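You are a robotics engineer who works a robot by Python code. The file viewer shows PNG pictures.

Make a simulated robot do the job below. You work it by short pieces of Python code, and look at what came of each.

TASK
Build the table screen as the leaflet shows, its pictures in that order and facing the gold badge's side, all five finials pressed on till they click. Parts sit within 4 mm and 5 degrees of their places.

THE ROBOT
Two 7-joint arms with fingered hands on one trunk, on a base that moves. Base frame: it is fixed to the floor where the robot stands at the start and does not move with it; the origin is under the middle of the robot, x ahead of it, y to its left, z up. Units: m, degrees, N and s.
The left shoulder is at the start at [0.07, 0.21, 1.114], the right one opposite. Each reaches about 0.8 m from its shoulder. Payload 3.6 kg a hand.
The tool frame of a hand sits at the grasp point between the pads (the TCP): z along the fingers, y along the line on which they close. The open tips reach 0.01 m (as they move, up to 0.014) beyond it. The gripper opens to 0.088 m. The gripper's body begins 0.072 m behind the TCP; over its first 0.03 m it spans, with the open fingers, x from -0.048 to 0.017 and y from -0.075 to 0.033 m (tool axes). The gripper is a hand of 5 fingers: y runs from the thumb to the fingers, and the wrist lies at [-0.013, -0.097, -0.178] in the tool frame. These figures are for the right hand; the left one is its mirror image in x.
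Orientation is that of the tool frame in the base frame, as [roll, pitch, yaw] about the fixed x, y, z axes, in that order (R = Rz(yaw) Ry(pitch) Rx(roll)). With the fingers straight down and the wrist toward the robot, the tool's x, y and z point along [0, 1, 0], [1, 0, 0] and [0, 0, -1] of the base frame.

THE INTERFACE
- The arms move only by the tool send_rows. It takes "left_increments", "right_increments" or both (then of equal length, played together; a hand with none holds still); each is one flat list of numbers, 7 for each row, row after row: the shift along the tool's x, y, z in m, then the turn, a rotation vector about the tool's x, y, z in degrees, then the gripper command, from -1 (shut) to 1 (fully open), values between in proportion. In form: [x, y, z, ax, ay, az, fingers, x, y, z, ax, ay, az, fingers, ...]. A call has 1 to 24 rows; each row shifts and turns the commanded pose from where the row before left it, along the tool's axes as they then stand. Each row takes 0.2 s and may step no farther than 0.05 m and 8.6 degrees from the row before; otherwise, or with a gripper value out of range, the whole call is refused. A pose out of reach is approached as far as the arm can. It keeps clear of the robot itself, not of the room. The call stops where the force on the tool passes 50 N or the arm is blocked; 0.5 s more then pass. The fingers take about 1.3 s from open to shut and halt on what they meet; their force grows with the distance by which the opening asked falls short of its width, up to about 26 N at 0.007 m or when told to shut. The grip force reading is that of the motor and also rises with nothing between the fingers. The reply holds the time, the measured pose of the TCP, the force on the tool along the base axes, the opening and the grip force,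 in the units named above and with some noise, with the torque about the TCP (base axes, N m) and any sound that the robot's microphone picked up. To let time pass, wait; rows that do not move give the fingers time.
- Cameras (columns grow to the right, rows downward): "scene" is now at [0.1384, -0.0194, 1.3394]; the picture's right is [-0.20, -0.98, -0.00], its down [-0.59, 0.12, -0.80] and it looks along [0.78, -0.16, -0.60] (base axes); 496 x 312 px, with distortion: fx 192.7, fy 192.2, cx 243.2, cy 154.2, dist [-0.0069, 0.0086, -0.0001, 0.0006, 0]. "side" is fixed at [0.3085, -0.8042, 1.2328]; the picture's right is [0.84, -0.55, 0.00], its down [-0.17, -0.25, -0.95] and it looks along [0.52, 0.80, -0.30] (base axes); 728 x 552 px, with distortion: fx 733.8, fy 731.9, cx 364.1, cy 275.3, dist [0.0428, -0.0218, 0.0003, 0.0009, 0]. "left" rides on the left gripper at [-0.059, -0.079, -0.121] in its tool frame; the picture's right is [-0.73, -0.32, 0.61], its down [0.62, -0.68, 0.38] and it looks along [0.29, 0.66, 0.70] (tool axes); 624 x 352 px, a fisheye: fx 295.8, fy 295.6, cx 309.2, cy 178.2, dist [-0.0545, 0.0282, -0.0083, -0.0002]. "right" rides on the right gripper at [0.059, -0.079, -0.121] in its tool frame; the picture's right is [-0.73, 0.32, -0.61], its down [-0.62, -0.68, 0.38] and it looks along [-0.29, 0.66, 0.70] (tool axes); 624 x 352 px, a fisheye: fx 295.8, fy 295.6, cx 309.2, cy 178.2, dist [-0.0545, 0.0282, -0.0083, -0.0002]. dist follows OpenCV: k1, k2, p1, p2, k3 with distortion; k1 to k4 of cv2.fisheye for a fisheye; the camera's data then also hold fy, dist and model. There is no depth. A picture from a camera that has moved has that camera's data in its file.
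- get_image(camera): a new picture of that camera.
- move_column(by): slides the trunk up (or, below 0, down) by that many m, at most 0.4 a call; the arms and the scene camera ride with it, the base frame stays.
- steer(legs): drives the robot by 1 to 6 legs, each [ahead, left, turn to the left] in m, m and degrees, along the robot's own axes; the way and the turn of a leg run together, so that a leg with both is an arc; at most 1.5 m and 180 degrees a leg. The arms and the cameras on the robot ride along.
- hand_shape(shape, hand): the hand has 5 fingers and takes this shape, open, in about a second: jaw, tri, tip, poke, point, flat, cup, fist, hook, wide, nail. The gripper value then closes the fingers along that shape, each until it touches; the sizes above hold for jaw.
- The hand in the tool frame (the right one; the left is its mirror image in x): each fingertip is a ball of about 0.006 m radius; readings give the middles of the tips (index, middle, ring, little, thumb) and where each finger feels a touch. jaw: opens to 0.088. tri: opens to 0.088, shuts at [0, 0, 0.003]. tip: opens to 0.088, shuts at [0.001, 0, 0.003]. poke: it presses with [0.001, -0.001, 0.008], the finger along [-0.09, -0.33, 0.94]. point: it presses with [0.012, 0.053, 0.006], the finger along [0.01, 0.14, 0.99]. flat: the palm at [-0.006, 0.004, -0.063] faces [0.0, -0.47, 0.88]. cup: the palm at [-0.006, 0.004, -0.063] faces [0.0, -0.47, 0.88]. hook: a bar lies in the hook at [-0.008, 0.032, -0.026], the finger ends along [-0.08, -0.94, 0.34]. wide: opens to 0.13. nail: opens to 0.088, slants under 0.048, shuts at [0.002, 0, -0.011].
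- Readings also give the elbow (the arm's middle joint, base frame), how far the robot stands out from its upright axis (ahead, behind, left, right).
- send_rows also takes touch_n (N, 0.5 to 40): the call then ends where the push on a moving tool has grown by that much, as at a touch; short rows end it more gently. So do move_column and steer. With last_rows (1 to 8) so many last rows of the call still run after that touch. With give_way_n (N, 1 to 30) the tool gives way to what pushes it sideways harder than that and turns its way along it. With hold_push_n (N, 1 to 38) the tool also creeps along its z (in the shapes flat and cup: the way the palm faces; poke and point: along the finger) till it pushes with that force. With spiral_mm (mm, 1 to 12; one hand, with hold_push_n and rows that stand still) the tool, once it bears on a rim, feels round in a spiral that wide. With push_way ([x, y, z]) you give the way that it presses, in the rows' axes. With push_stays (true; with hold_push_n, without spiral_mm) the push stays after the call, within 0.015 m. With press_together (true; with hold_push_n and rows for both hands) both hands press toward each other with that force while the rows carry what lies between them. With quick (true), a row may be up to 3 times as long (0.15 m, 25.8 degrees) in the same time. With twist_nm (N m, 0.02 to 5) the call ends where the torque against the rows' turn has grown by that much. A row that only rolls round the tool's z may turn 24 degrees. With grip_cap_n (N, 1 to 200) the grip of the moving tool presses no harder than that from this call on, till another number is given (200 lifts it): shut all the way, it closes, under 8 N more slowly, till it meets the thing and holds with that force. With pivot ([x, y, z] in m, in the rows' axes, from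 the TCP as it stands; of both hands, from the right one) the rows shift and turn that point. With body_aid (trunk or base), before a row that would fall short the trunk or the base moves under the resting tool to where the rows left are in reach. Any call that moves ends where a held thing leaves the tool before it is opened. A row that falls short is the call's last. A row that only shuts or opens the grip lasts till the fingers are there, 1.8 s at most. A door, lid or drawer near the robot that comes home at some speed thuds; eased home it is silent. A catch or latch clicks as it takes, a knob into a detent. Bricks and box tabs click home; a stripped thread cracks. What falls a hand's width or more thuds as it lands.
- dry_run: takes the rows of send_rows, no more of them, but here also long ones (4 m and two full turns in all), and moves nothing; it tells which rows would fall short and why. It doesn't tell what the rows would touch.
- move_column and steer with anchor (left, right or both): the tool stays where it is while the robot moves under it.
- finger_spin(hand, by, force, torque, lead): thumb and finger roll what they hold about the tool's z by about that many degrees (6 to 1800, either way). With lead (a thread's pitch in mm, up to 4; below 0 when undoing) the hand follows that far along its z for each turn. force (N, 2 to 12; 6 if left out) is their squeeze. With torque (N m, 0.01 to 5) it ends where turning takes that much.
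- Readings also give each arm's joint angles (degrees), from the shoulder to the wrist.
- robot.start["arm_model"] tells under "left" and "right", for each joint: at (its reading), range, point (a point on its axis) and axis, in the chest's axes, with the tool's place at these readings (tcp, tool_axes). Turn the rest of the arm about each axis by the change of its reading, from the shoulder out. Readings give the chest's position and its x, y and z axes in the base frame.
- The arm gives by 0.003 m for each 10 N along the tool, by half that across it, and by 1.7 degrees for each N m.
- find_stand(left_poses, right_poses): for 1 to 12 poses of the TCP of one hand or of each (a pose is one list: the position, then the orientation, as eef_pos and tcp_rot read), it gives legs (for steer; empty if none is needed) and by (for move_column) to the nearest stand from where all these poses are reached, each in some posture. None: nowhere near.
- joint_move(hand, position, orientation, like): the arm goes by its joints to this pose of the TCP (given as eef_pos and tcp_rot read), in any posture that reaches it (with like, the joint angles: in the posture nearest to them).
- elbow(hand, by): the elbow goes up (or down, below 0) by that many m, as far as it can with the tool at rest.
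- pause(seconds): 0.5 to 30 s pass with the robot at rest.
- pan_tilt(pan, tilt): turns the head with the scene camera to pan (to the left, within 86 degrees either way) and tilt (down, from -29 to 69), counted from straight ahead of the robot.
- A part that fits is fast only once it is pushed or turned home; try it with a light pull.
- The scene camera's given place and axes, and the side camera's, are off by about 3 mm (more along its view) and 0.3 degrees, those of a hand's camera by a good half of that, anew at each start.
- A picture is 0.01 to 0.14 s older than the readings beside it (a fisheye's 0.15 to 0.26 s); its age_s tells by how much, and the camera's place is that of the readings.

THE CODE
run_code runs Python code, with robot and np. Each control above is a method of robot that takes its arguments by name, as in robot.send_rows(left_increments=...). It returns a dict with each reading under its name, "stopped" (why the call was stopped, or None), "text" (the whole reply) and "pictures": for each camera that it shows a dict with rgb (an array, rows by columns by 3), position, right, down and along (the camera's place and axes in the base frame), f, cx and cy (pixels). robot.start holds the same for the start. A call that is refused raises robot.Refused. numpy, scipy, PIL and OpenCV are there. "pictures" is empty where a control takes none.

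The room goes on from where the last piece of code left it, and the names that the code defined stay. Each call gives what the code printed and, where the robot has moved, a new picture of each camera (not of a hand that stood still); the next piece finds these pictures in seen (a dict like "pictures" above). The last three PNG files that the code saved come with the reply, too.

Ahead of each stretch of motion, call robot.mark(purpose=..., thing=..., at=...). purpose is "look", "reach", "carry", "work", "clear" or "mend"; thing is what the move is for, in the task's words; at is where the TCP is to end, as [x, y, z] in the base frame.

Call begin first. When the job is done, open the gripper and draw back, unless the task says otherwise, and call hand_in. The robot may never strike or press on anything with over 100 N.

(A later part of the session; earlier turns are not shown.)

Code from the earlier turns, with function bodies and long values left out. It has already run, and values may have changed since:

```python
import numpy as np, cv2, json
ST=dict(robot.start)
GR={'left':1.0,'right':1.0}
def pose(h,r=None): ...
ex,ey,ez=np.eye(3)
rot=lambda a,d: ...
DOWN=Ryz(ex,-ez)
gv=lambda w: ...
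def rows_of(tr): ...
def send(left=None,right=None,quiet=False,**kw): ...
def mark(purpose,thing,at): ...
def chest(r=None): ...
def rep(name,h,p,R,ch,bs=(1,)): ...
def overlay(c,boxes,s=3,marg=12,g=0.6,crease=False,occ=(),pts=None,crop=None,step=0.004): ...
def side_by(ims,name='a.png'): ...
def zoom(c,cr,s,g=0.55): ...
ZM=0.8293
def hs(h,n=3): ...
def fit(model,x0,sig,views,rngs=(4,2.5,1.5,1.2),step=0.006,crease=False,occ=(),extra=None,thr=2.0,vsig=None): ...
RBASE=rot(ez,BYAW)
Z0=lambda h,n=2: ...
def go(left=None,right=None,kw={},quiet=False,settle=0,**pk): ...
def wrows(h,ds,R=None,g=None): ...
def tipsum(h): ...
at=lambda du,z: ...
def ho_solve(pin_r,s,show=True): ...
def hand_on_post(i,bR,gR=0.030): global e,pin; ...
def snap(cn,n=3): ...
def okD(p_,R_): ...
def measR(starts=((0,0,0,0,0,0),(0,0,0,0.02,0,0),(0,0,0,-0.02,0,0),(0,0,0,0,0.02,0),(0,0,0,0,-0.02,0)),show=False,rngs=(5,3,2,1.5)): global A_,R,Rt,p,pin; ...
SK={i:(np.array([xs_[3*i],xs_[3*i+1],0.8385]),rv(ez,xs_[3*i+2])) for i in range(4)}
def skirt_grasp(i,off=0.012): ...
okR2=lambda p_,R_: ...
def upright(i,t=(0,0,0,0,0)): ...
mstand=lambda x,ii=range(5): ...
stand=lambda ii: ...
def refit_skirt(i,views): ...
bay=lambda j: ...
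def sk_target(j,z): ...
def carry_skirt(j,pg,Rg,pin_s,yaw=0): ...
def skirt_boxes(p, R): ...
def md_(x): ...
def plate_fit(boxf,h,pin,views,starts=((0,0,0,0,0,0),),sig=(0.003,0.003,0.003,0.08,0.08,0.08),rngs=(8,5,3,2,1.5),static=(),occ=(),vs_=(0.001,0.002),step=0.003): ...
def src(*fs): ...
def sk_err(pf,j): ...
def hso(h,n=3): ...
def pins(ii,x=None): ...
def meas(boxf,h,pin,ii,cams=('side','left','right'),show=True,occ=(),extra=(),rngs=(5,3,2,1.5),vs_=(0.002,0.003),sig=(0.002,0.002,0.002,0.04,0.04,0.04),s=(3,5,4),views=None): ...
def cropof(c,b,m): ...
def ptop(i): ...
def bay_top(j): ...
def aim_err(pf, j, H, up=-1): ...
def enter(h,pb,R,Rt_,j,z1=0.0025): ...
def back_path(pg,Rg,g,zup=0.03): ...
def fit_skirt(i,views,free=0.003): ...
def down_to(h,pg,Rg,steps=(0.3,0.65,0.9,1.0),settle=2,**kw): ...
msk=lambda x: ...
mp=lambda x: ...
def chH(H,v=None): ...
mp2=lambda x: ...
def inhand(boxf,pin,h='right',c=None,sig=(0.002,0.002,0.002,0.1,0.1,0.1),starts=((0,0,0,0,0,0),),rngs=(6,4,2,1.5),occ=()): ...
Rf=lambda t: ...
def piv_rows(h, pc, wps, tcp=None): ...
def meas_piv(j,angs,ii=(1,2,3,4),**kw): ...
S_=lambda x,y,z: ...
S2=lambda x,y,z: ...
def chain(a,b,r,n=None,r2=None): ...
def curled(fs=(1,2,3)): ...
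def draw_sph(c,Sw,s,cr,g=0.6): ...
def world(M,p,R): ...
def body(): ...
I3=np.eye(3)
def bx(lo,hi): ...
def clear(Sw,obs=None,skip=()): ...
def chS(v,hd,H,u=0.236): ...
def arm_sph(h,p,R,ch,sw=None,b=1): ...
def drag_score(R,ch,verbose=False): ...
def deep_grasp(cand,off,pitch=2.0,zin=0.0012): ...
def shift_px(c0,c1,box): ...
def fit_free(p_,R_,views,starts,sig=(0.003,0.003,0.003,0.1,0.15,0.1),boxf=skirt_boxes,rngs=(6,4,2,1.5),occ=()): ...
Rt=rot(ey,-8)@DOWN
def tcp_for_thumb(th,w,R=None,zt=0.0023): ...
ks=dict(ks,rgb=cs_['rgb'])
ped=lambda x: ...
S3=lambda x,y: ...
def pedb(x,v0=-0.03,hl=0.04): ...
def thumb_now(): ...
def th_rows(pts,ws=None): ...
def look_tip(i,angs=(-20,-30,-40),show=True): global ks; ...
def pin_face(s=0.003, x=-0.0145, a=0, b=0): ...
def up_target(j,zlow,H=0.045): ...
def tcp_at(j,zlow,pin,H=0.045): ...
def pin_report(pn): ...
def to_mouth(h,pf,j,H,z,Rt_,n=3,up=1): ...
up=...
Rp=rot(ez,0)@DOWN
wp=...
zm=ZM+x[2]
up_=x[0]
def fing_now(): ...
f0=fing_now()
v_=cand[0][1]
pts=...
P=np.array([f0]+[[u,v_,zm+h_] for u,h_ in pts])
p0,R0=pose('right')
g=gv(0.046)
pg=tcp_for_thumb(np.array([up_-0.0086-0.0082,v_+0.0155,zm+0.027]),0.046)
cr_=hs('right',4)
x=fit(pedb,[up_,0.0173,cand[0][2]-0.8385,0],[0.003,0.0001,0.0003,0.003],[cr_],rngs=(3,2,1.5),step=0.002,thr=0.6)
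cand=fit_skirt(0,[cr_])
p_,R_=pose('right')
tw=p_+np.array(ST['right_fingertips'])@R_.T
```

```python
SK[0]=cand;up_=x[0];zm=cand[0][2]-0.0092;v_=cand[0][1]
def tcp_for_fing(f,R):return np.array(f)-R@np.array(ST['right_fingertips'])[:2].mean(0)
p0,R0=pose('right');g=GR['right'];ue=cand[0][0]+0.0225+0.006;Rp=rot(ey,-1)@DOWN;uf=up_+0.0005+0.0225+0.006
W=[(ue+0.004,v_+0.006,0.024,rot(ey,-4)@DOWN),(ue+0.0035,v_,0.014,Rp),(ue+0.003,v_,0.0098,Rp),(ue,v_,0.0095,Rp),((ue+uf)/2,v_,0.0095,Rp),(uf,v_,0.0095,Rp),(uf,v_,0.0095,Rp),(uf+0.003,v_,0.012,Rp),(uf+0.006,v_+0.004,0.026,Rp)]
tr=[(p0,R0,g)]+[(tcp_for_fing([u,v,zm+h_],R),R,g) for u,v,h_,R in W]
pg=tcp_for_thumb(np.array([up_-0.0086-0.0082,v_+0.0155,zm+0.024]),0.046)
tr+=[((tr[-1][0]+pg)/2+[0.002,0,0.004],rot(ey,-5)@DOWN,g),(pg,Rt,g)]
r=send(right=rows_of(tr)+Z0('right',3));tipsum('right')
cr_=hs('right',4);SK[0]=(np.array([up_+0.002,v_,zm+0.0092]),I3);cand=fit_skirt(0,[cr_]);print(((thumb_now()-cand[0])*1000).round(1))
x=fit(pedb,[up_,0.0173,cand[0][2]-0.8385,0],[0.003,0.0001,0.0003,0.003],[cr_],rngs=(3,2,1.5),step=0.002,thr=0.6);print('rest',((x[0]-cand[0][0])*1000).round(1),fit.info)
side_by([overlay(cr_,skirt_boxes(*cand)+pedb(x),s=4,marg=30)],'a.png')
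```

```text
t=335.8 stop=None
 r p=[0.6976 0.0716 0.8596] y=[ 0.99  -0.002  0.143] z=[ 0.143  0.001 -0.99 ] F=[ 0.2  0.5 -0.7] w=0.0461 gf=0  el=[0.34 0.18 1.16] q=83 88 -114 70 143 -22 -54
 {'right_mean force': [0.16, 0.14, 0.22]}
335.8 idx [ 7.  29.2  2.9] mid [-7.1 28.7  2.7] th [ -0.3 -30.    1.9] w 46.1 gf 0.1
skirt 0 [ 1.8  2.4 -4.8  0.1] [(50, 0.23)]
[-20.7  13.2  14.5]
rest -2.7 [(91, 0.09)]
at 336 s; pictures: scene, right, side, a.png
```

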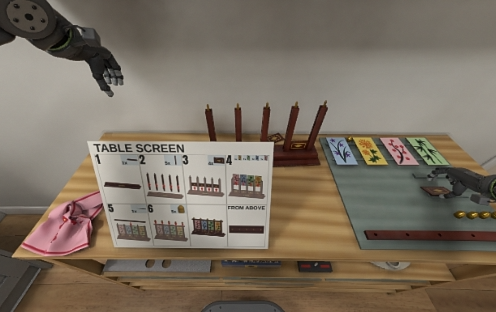

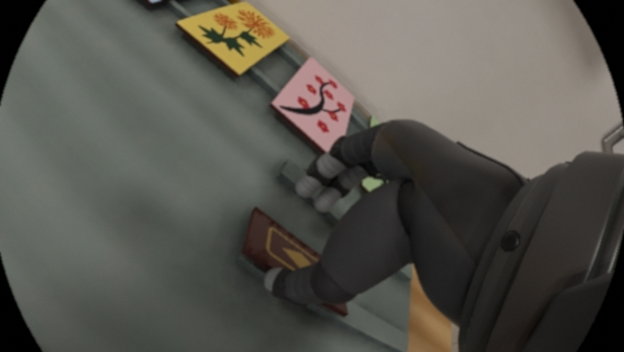

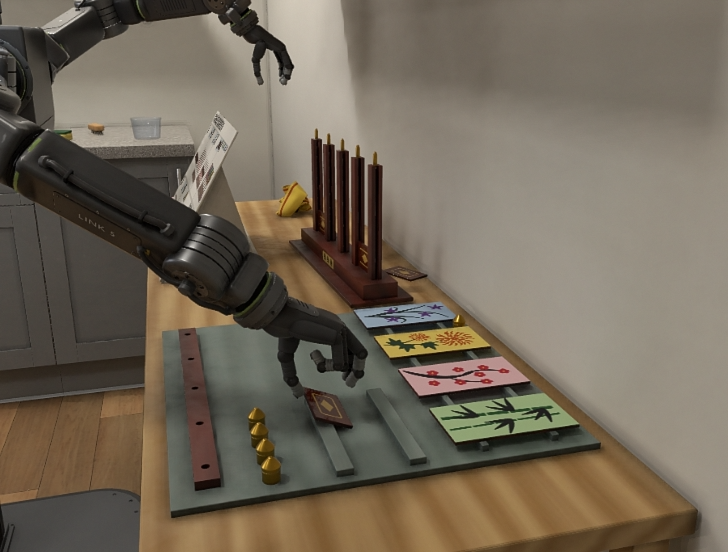

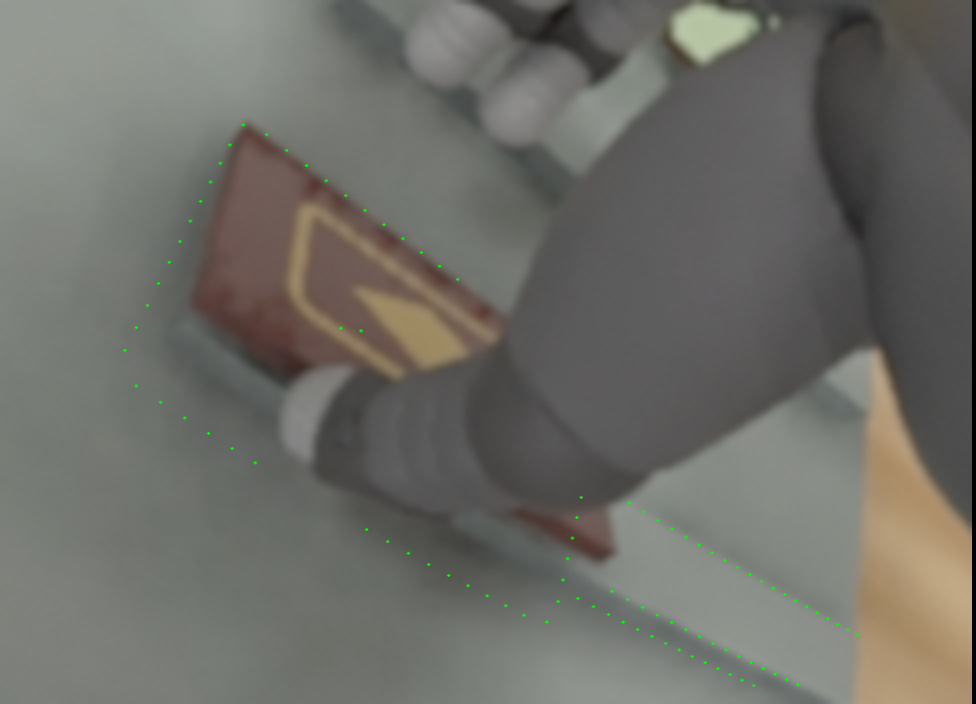

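```python
ks=dict(ks,rgb=snap('side',4)['rgb']);ks.pop('lin',None)
cand=fit_free(np.array([0.696,0.056,0.839]),rot(ey,20),[cr_,ks],[(a,0,0,0,b,0) for a in (-0.003,0.002) for b in (0,0.15)])
p_,R_=pose('right');tw=p_+np.array(ST['right_fingertips'])@R_.T;O=np.array([x[0],cand[0][1],ZM+x[2]])
print('far',((cand[0]+cand[1]@[0.0225,0,0]-O)*1000).round(1),'near',((cand[0]+cand[1]@[-0.0225,0,0]-O)*1000).round(1),((tw-O)[[0,1,4]]*1000).round(1))
side_by([overlay(fit_free.views[0],skirt_boxes(*cand),s=4,marg=30,pts=tw[[0,1,4]]),overlay(fit_free.views[1],skirt_boxes(*cand),s=8,marg=25,pts=tw[[0,1,4]])],'a.png')
```

```text
score 95 [(50, 0.28), (97, 0.15)] [0.696  0.0572 0.8397] [-2.7 21.8 -2.6]
far [30.6 -1.2  1.6] near [-11.1   1.2  18.3] [[ 40.7  21.4  31.1]
 [ 40.1   7.3  31.2]
 [-18.1  14.2  23.7]]
at 336 s; pictures: a.png
```

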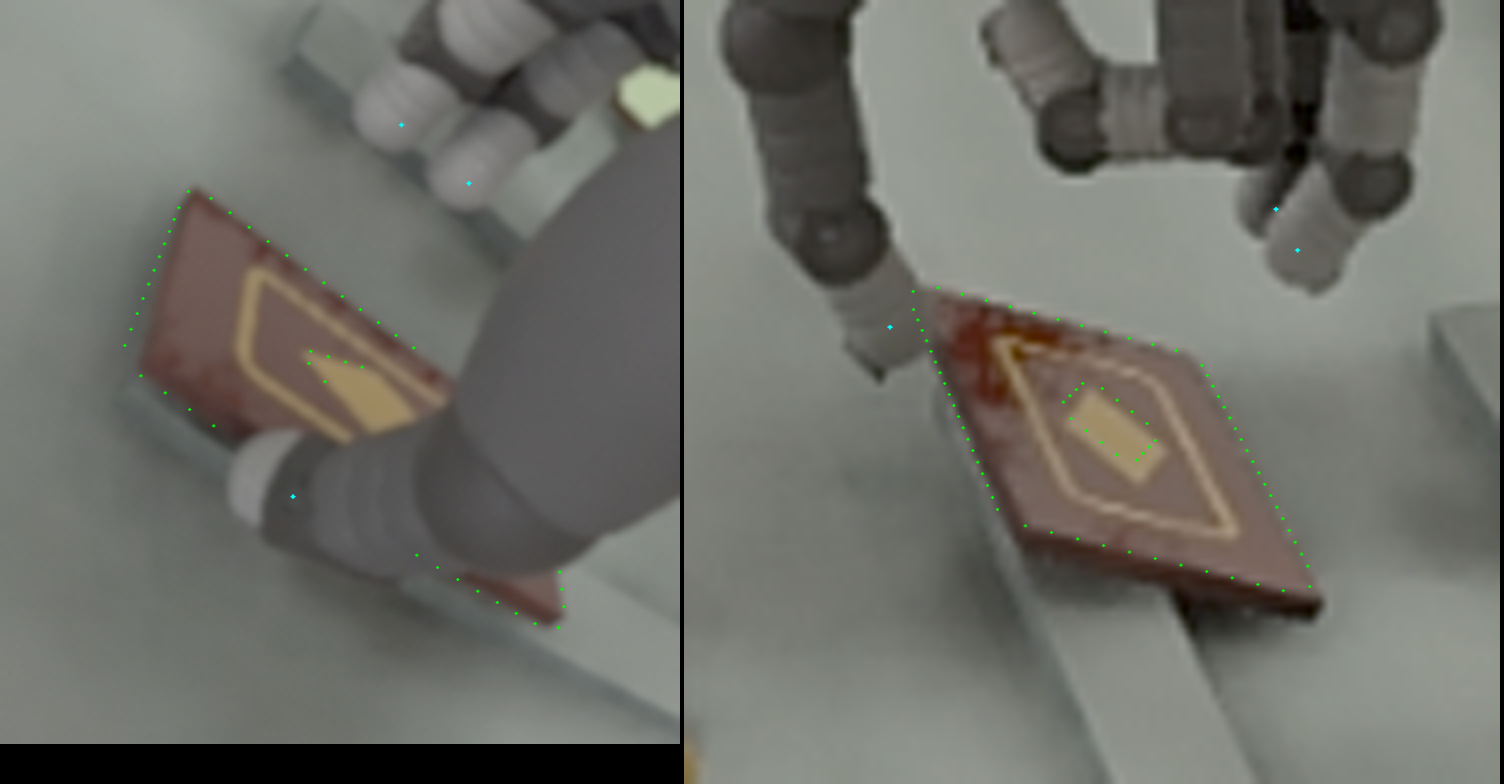

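```python
SK[0]=cand;O[0]=x[0];p0,R0=pose('right');g=gv(0.068);Rp=DOWN
tf=np.array([0,0.040,0.003])
W=[(42,0.004,26,rot(ey,-4)@DOWN),(42,0,16,Rp),(41.5,0,9.5,Rp),(40.5,0,7.4,Rp),(37,0,7.2,Rp),(33.5,0,7.2,Rp),(30.3,0,7.2,Rp),(33,0,8.2,Rp),(35.5,0,10,Rp),(35.5,0,10,Rp),(32,0,9.8,Rp),(29,0,9.8,Rp),(29,0,9.8,Rp),(31,0,13,Rp),(32,0,27,Rp)]
tr=[(p0,R0,GR['right'])]+[(O+[u*1e-3,v,h_*1e-3]-R@tf,R,g) for u,v,h_,R in W]
r=send(right=rows_of(tr),quiet=True,touch_n=4)
p0,R0=pose('right');g=gv(0.046)
pg=tcp_for_thumb(O+[-0.0086-0.0082,0.0155,0.026],0.046)
r=send(right=rows_of([(p0,R0,GR['right']),(p0*0.7+pg*0.3+[0,0,0.003],rot(ey,-3)@DOWN,gv(0.06)),(p0*0.3+pg*0.7+[0,0,0.002],rot(ey,-6)@DOWN,gv(0.052)),(pg,Rt,g)])+[[0,0,0,0,0,0,g]]*3);tipsum('right')
cr_=hs('right',4);SK[0]=(O+[0.002,0,0.0092],I3);cand=fit_skirt(0,[cr_]);print(((thumb_now()-cand[0])*1000).round(1))
x=fit(pedb,[O[0],0.0173,cand[0][2]-0.8385,0],[0.003,0.0001,0.0003,0.003],[cr_],rngs=(3,2,1.5),step=0.002,thr=0.6);print('rest',((x[0]-cand[0][0])*1000).round(1),fit.info)
side_by([overlay(cr_,skirt_boxes(*cand)+pedb(x),s=4,marg=30)],'a.png')
```

```text
t=341.4 stop=None
 r p=[0.701  0.0734 0.8617] y=[ 0.991 -0.001  0.137] z=[ 0.137  0.005 -0.99 ] F=[ 0.3 -0.1 -0.2] w=0.0447 gf=0  el=[0.35 0.18 1.16] q=81 87 -112 70 141 -23 -52
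 {'right_mean force': [0.57, -0.21, -0.43]}
341.4 idx [ 6.6 28.3  3.5] mid [-7.8 28.9  2.4] th [ -0.4 -28.1   1.8] w 44.7 gf 0.1
skirt 0 [ 0.4  1.4 -0.4  0. ] [(45, 0.49)]
[-15.2  14.5  17. ]
rest -3.0 [(80, 0.12)]
at 341 s; pictures: scene, right, side, a.png
```

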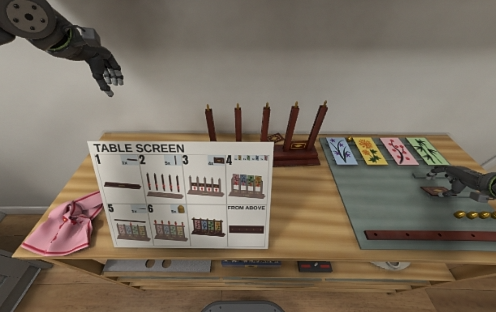

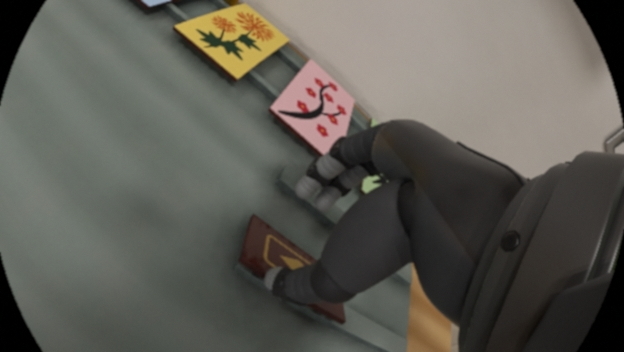

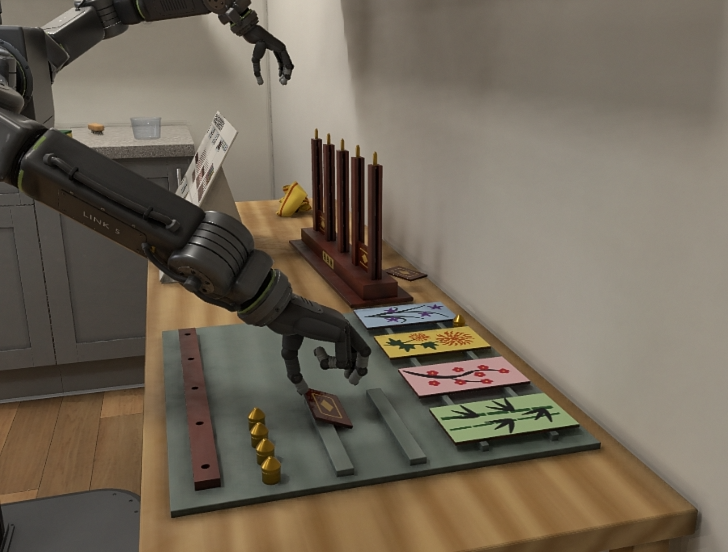

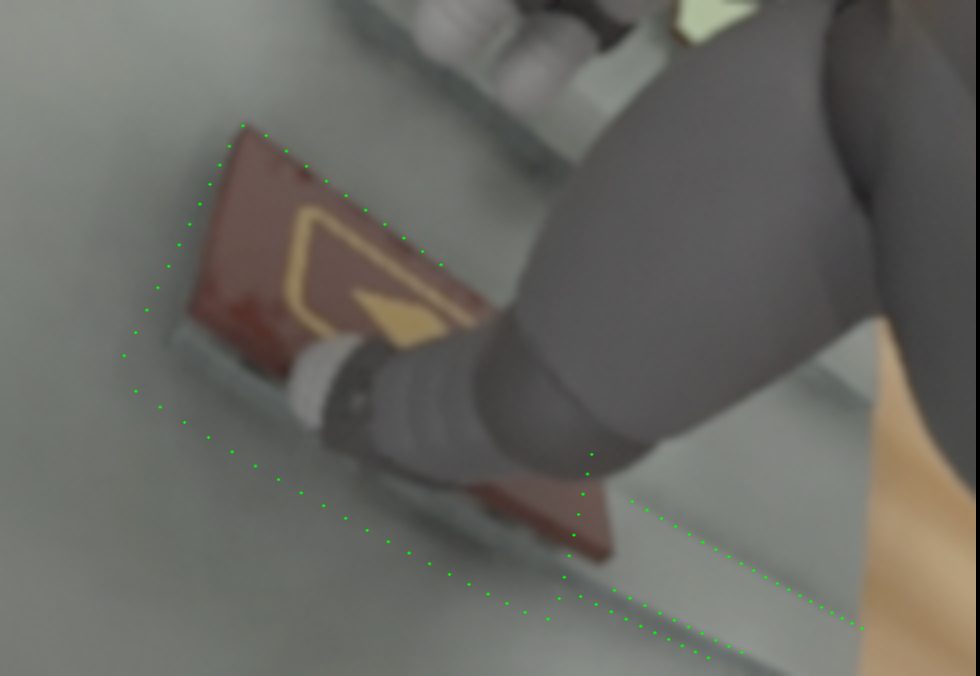

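```python
ks=dict(ks,rgb=snap('side',4)['rgb']);ks.pop('lin',None)
cand=fit_free(SK[0][0]+[0.008,0,0.001],rot(ey,21),[cr_],[(a,0,0,0,b,0) for a in (-0.003,0.002) for b in (0,0.1)])
O=np.array([x[0],cand[0][1],ZM+x[2]])
print('far',((cand[0]+cand[1]@[0.0225,0,0]-O)*1000).round(1),'near',((cand[0]+cand[1]@[-0.0225,0,0]-O)*1000).round(1))
p0,R0=pose('right');g=gv(0.068)
W=[(42,0.004,26,rot(ey,-4)@DOWN),(42,0,16,Rp),(41.5,0,9.5,Rp),(41,0,7.0,Rp),(41,0,7.0,Rp)]
tr=[(p0,R0,GR['right'])]+[(O+[u*1e-3,v,h_*1e-3]-R@tf,R,g) for u,v,h_,R in W]
r=send(right=rows_of(tr)+[[0,0,0,0,0,0,g]]*2,touch_n=3);tipsum('right');print((fing_now()-O)*1000)
cr_=look_tip(0,show=False)
c2=fit_free(*cand,[cr_],[(0,0,0,0,0,0)],sig=(0.003,0.003,0.003,0.01,0.01,0.01));print('shift',(c2[0]-cand[0])*1000)
side_by([zoom(cr_,(220,140,420,340),4,0.6),zoom(ks,(270,340,390,440),8,0.7)],'a.png')
```

```text
score 34 [(54, 0.17)] [0.6957 0.0568 0.84  ] [ 0.3 20.5  1.2]
far [31.1  0.5  2.4] near [-11.   -0.5  18.1]
t=343.7 stop=None
 r p=[0.6855 0.0571 0.8395] y=[ 1.     0.    -0.002] z=[-0.002 -0.    -1.   ] F=[ 0.1 -0.5 -1.1] w=0.0656 gf=0  el=[0.36 0.18 1.16] q=79 83 -112 62 137 -30 -48
 {'right_mean force': [0.05, -0.04, -0.17]}
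343.7 idx [ 7.7 39.8  3.4] mid [-7.8 40.1  2.9] th [  0.5 -39.6   1.4] w 65.6 gf 0.1
[39.7849  0.2756  6.5183]
score 32 [(57, 0.25)] [0.693  0.0564 0.8408] [ 0.5 20.5  1. ]
shift [-2.6696 -0.3606  0.8456]
at 344 s; pictures: scene, right, side, a.png
```

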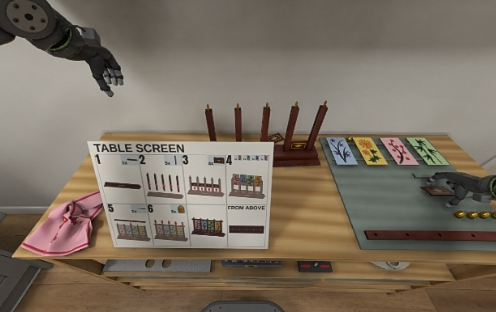

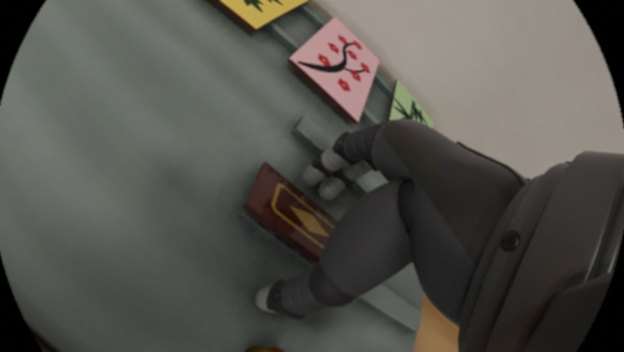

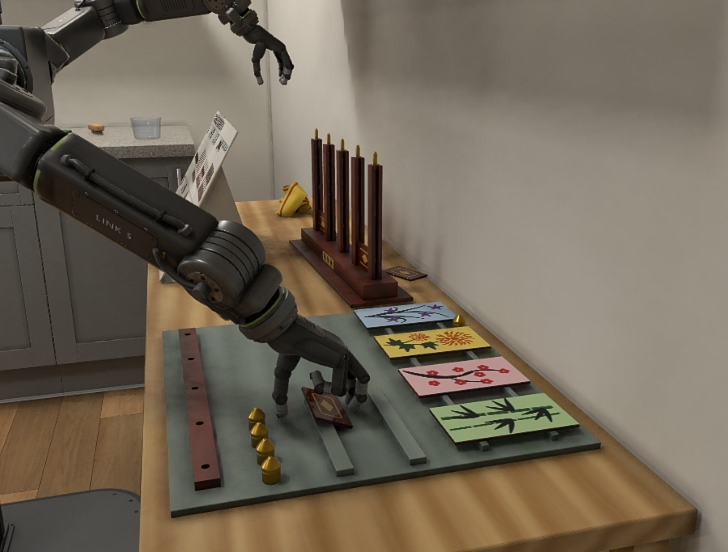

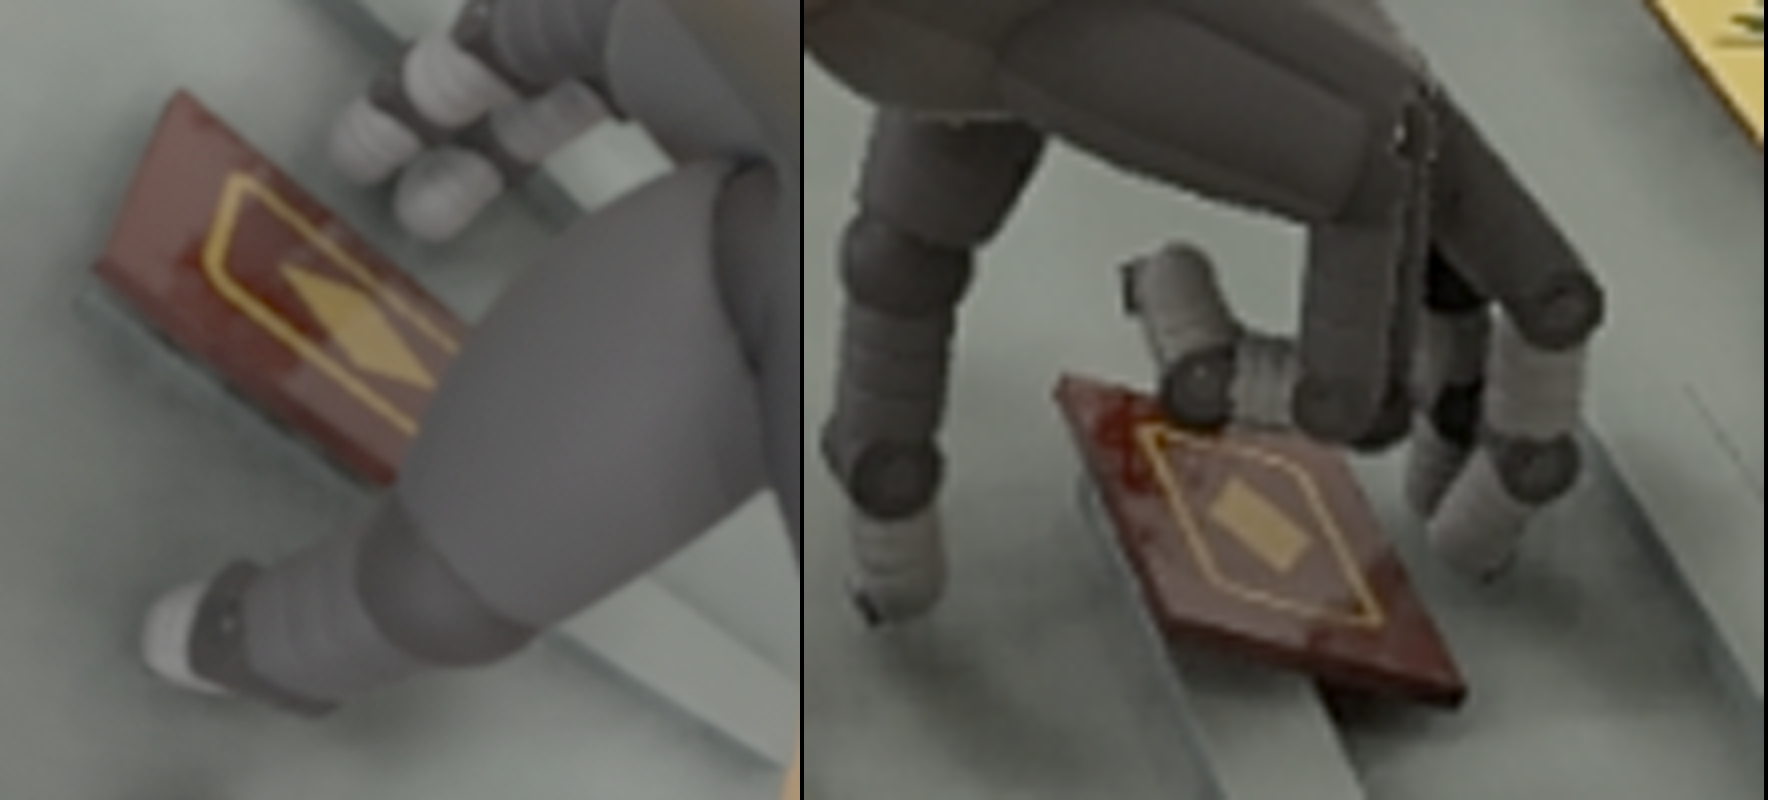

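```python
r=send(right=wrows('right',[[-0.004,0,0.0003],[-0.004,0,0],[-0.004,0,0],[-0.003,0,0]])+Z0('right',2),touch_n=4);tipsum('right')
cr_=look_tip(0,show=False)
x=fit(pedb,[O[0]-0.002,0.0173,x[2]+0.0005,0],[0.003,0.0001,0.0005,0.003],[cr_],rngs=(5,3,2,1.5),step=0.002,thr=0.6);O=np.array([x[0],c2[0][1],ZM+x[2]]);print(O,fit.info,(fing_now()-O)*1000)
cand=fit_free(O+[0.002,0,0.012],rot(ey,28),[cr_],[(a,0,0,0,b,0) for a in (-0.002,0.002) for b in (0,0.1,-0.1)]+[(0,0,-0.003,0,-0.49,0)])
print('far',((cand[0]+cand[1]@[0.0225,0,0]-O)*1000).round(1),'near',((cand[0]+cand[1]@[-0.0225,0,0]-O)*1000).round(1))
side_by([overlay(cr_,skirt_boxes(*cand)+pedb(x),s=4,crop=(220,140,420,340)),zoom(ks,(270,340,390,440),8,0.7)],'a.png')
```

```text
t=345.1 stop=None
 r p=[0.67   0.0563 0.8409] y=[ 1.     0.    -0.002] z=[-0.002 -0.    -1.   ] F=[0.4 0.5 0. ] w=0.0657 gf=0 -x--- el=[0.35 0.17 1.16] q=79 86 -112 65 135 -29 -48
 {'right_mean force': [0.36, 0.01, 0.25]}
345.1 idx [ 7.7 39.8  3.4] mid [-7.8 40.1  2.9] th [  0.5 -39.6   1.4] w 65.7 gf 0.1
[0.6837 0.0564 0.8303] [(57, 0.12)] [26.2291 -0.1278  7.4269]
score 25 [(53, 0.25)] [0.684  0.0564 0.8425] [-1.4 35.1 -2.7]
far [18.6 -1.2 -0.7] near [-18.1   1.1  25.2]
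at 345 s; pictures: scene, right, side, a.png
```

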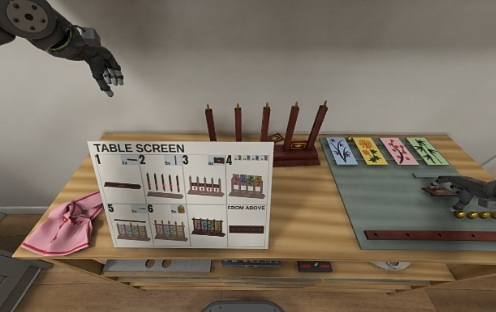

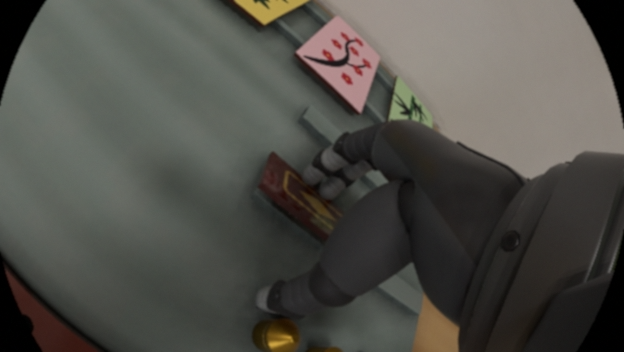

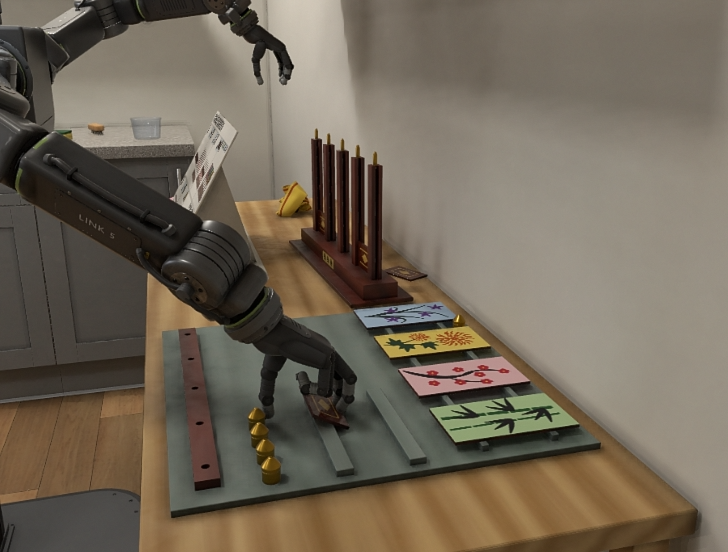

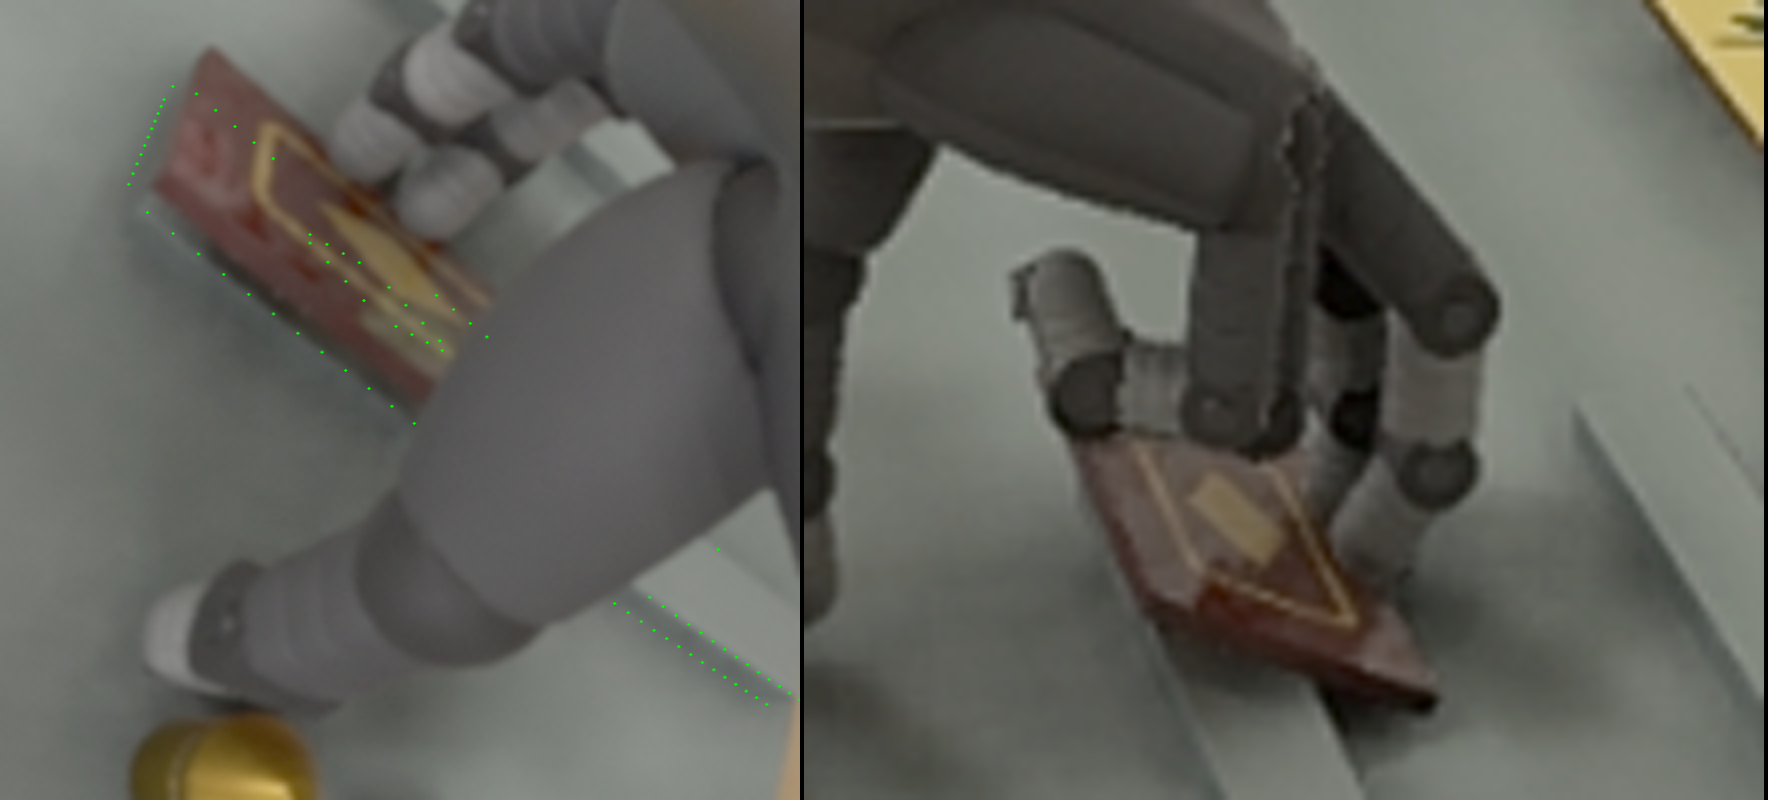

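```python
r=send(right=wrows('right',[[0.003,0,0.002],[0.005,0,0.002],[0.004,0,-0.001]])+Z0('right',3),quiet=True)
cr_=look_tip(0,show=False)
x=fit(pedb,[O[0],0.0173,x[2],0],[0.003,0.0001,0.0005,0.003],[cr_],rngs=(5,3,2,1.5),step=0.002,thr=0.6);O=np.array([x[0],c2[0][1],ZM+x[2]]);print(O,fit.info,(fing_now()-O)*1000)
cand=fit_free(O+[0.005,0,0.0092],I3,[cr_],[(a,0,0,0,0,0) for a in (-0.003,0,0.003)]+[(0.004,0,0.001,0,0.36,0)],sig=(0.003,0.003,0.001,0.03,0.05,0.1))
print('centre',((cand[0]-O)*1000).round(1),'fingers',((fing_now()-cand[0])*1000).round(1))
side_by([overlay(cr_,skirt_boxes(*cand)+pedb(x),s=4,crop=(220,140,420,340)),zoom(ks,(270,340,390,440),8,0.7)],'a.png')
```

```text
[0.6849 0.0564 0.8301] [(86, 0.1)] [37.3769 -0.6667  9.6481]
score 49 [(57, 0.07)] [0.6913 0.0546 0.8392] [ 0.5 -0.2  0.1]
centre [ 6.4 -1.8  9. ] fingers [31.   1.2  0.6]
at 346 s; pictures: scene, right, side, a.png
```

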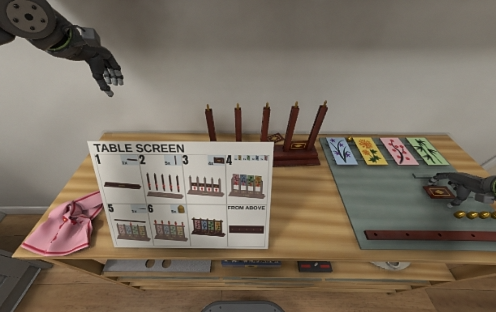

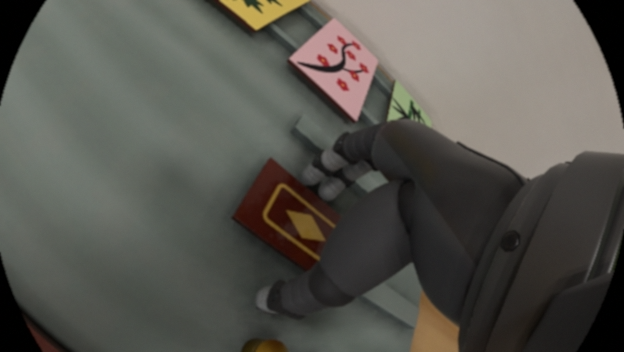

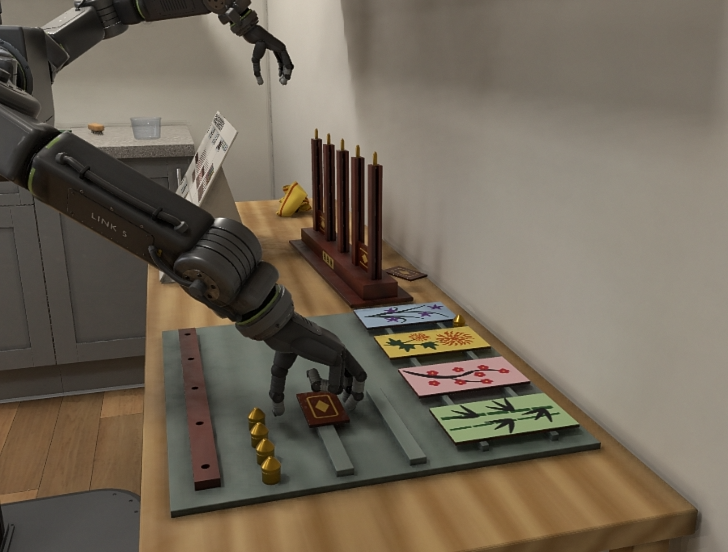

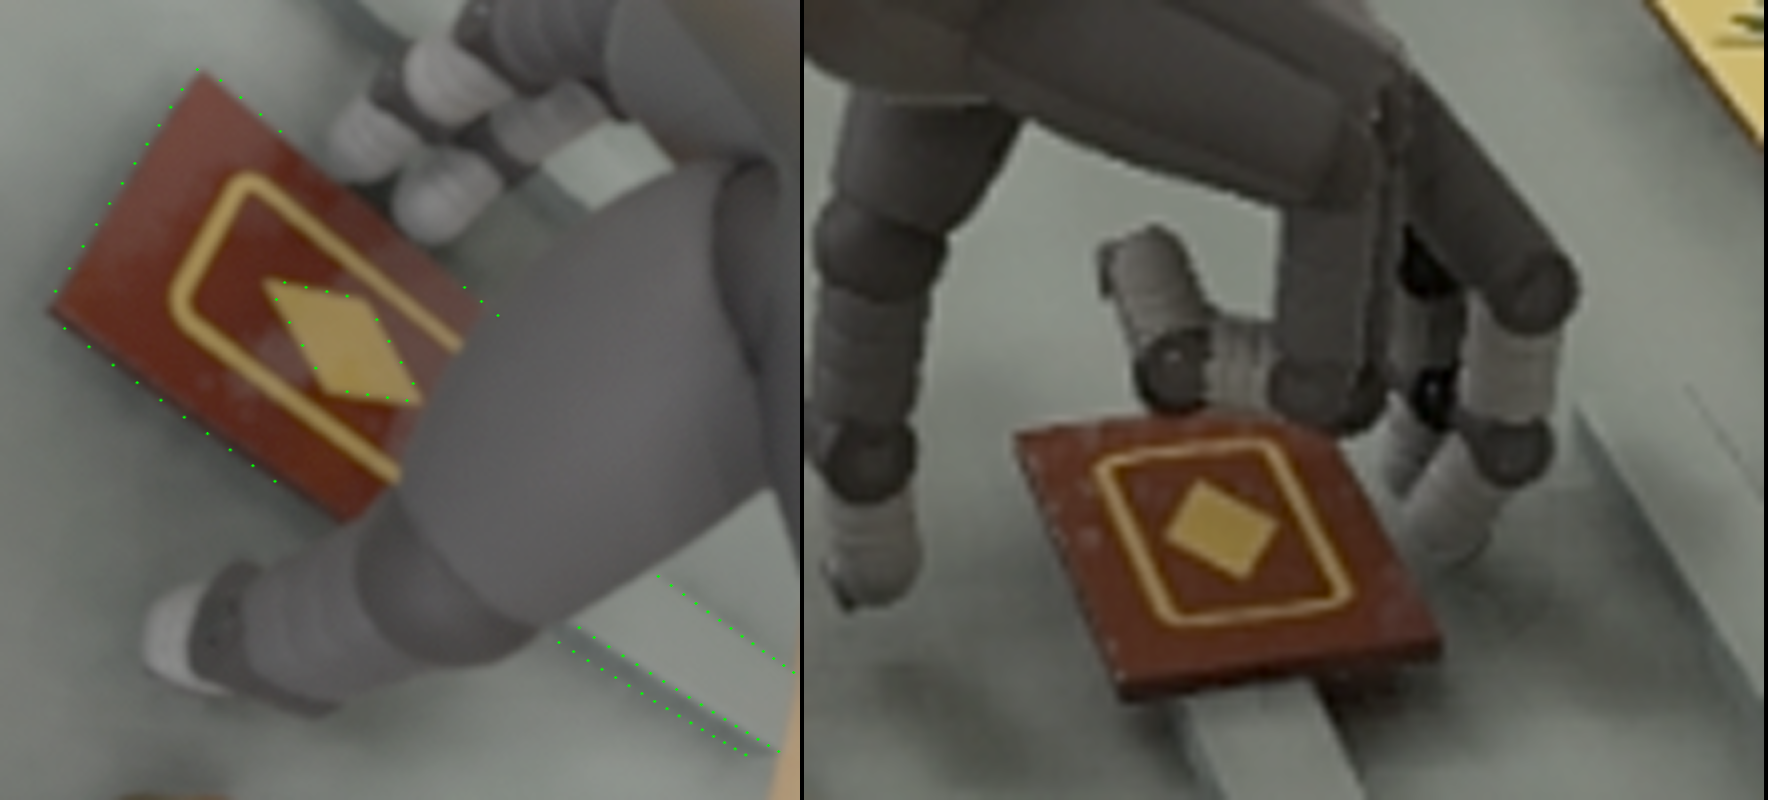

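```python
r=send(right=wrows('right',[[-0.003,0,-0.0008],[-0.0035,0,0],[-0.003,0,0]])+Z0('right',3),quiet=True)
def look_ped(i,xp,guess):
    c=hs('right',3);x=fit(pedb,[xp[0],0.0173,xp[2],0],[0.003,0.0001,0.0005,0.003],[c],rngs=(5,3,2,1.5),step=0.002,thr=0.6)
    cand=fit_free(np.array([x[0]+guess,SK[i][0][1],ZM+x[2]+0.0092]),I3,[c],[(a,0,0,0,0,0) for a in (-0.003,0,0.003)],sig=(0.003,0.003,0.001,0.01,0.01,0.1))
    print('centre over rest',round((cand[0][0]-x[0])*1000,1),'fingers',((fing_now()-cand[0])*1000).round(1),'thumb',((thumb_now()-cand[0])*1000).round(1));return c,x,cand
SK[0]=cand;cr_,x,cand=look_ped(0,x,0.001);SK[0]=cand
if abs(cand[0][0]-x[0])<0.0025:
    p0,R0=pose('right');g=gv(0.046);PIV=np.array([x[0]-0.0087,cand[0][1]+0.0155,cand[0][2]-0.0092])
    pg=tcp_for_thumb(PIV+[-0.0082,0,0.024],0.046);p1=p0+[0.002,0,0.018]
    r=send(right=rows_of([(p0,R0,GR['right']),(p0+[0.002,0,0.006],R0,GR['right']),(p1,R0,GR['right']),(p1*0.7+pg*0.3+[0,0,0.003],rot(ey,-3)@DOWN,gv(0.06)),(p1*0.3+pg*0.7+[0,0,0.002],rot(ey,-6)@DOWN,gv(0.052)),(pg,Rt,g)])+[[0,0,0,0,0,0,g]]*3);tipsum('right')
    cr_,x,cand=look_ped(0,x,0.001);SK[0]=cand
side_by([overlay(cr_,skirt_boxes(*cand)+pedb(x),s=4,crop=(220,140,420,340))],'a.png')
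```

```text
score 50 [(57, 0.08)] [0.6852 0.0552 0.8395] [ 0.2 -0.1 -0.5]
centre over rest 0.2 fingers [28.   1.4  0.5] thumb [-51.6   2.    2.4]
t=349.6 stop=None
 r p=[0.6969 0.0713 0.8606] y=[0.991 0.002 0.137] z=[ 0.137  0.    -0.991] F=[ 0.6 -0.  -0.6] w=0.0458 gf=0  el=[0.34 0.18 1.16] q=78 88 -109 70 141 -23 -53
 {'right_mean force': [-0.2, 0.09, 0.06]}
349.6 idx [ 5.7 27.6  2.8] mid [-8.3 28.7  3.3] th [  0.2 -30.    2.8] w 45.8 gf 0.0
score 49 [(61, 0.07)] [0.6852 0.0562 0.8394] [ 0.  -0.2 -0.6]
centre over rest -0.1 fingers [40.  13.8 22.1] thumb [-17.6  15.2  14.3]
at 350 s; pictures: scene, right, side, a.png
```

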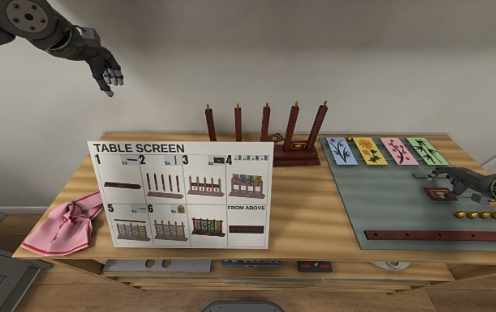

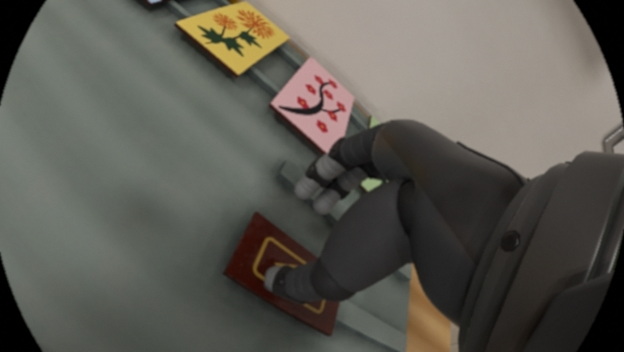

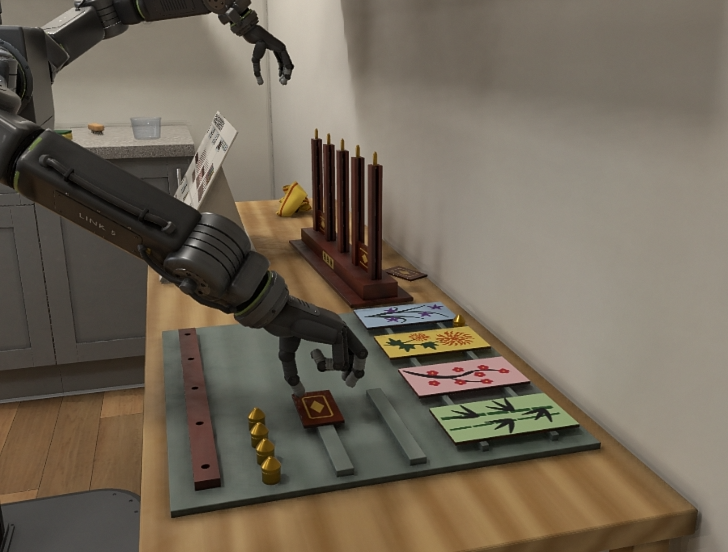

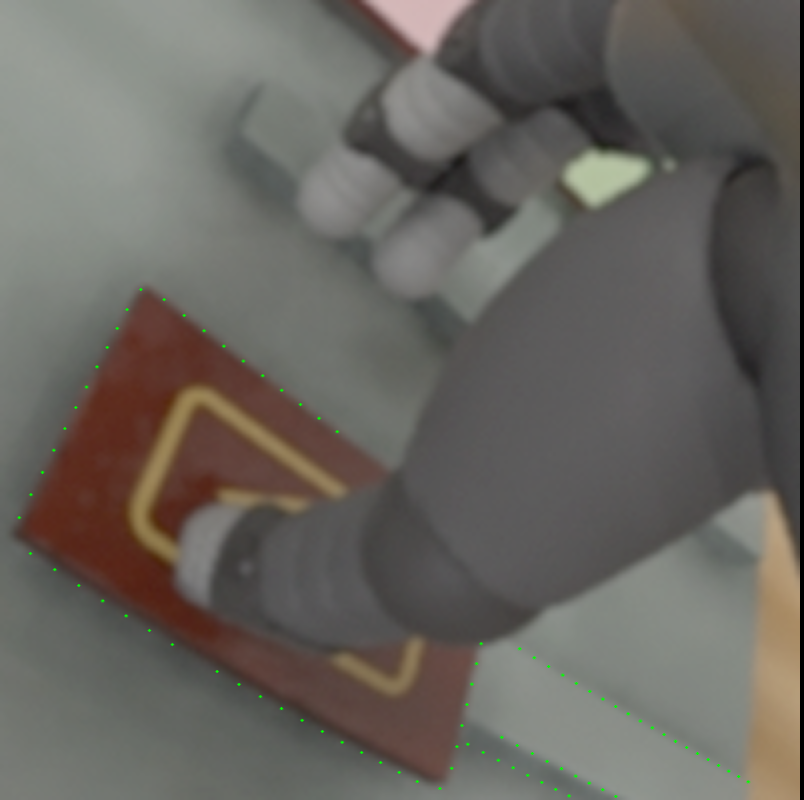

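```python
import time
PIV=np.array([x[0]-0.0087,cand[0][1]+0.0155,cand[0][2]-0.0092])
print(((thumb_now()-PIV)*1000).round(1))
mark('work','skirt',pose('right')[0]+[0,0,-0.013])
r=send(right=th_rows([(-8.2,20),(-9,15.8),(-10.8,13),(-12.2,10.8)])+Z0('right',2),touch_n=3)
print(((thumb_now()-PIV)*1000).round(1))
c=look_tip(0)
```

```text
[-9.  -0.3 23.5]
t=351.0 stop=None
 r p=[0.6934 0.0714 0.8489] y=[0.99  0.002 0.139] z=[ 0.139 -0.001 -0.99 ] F=[ 0.2  0.2 -0.8] w=0.0463 gf=0  el=[0.34 0.18 1.16] q=76 87 -109 69 148 -22 -58
 {'right_mean force': [0.15, -0.14, -0.51]}
[-12.5  -0.2  11.8]
at 351 s; pictures: scene, right, side, a.png
```

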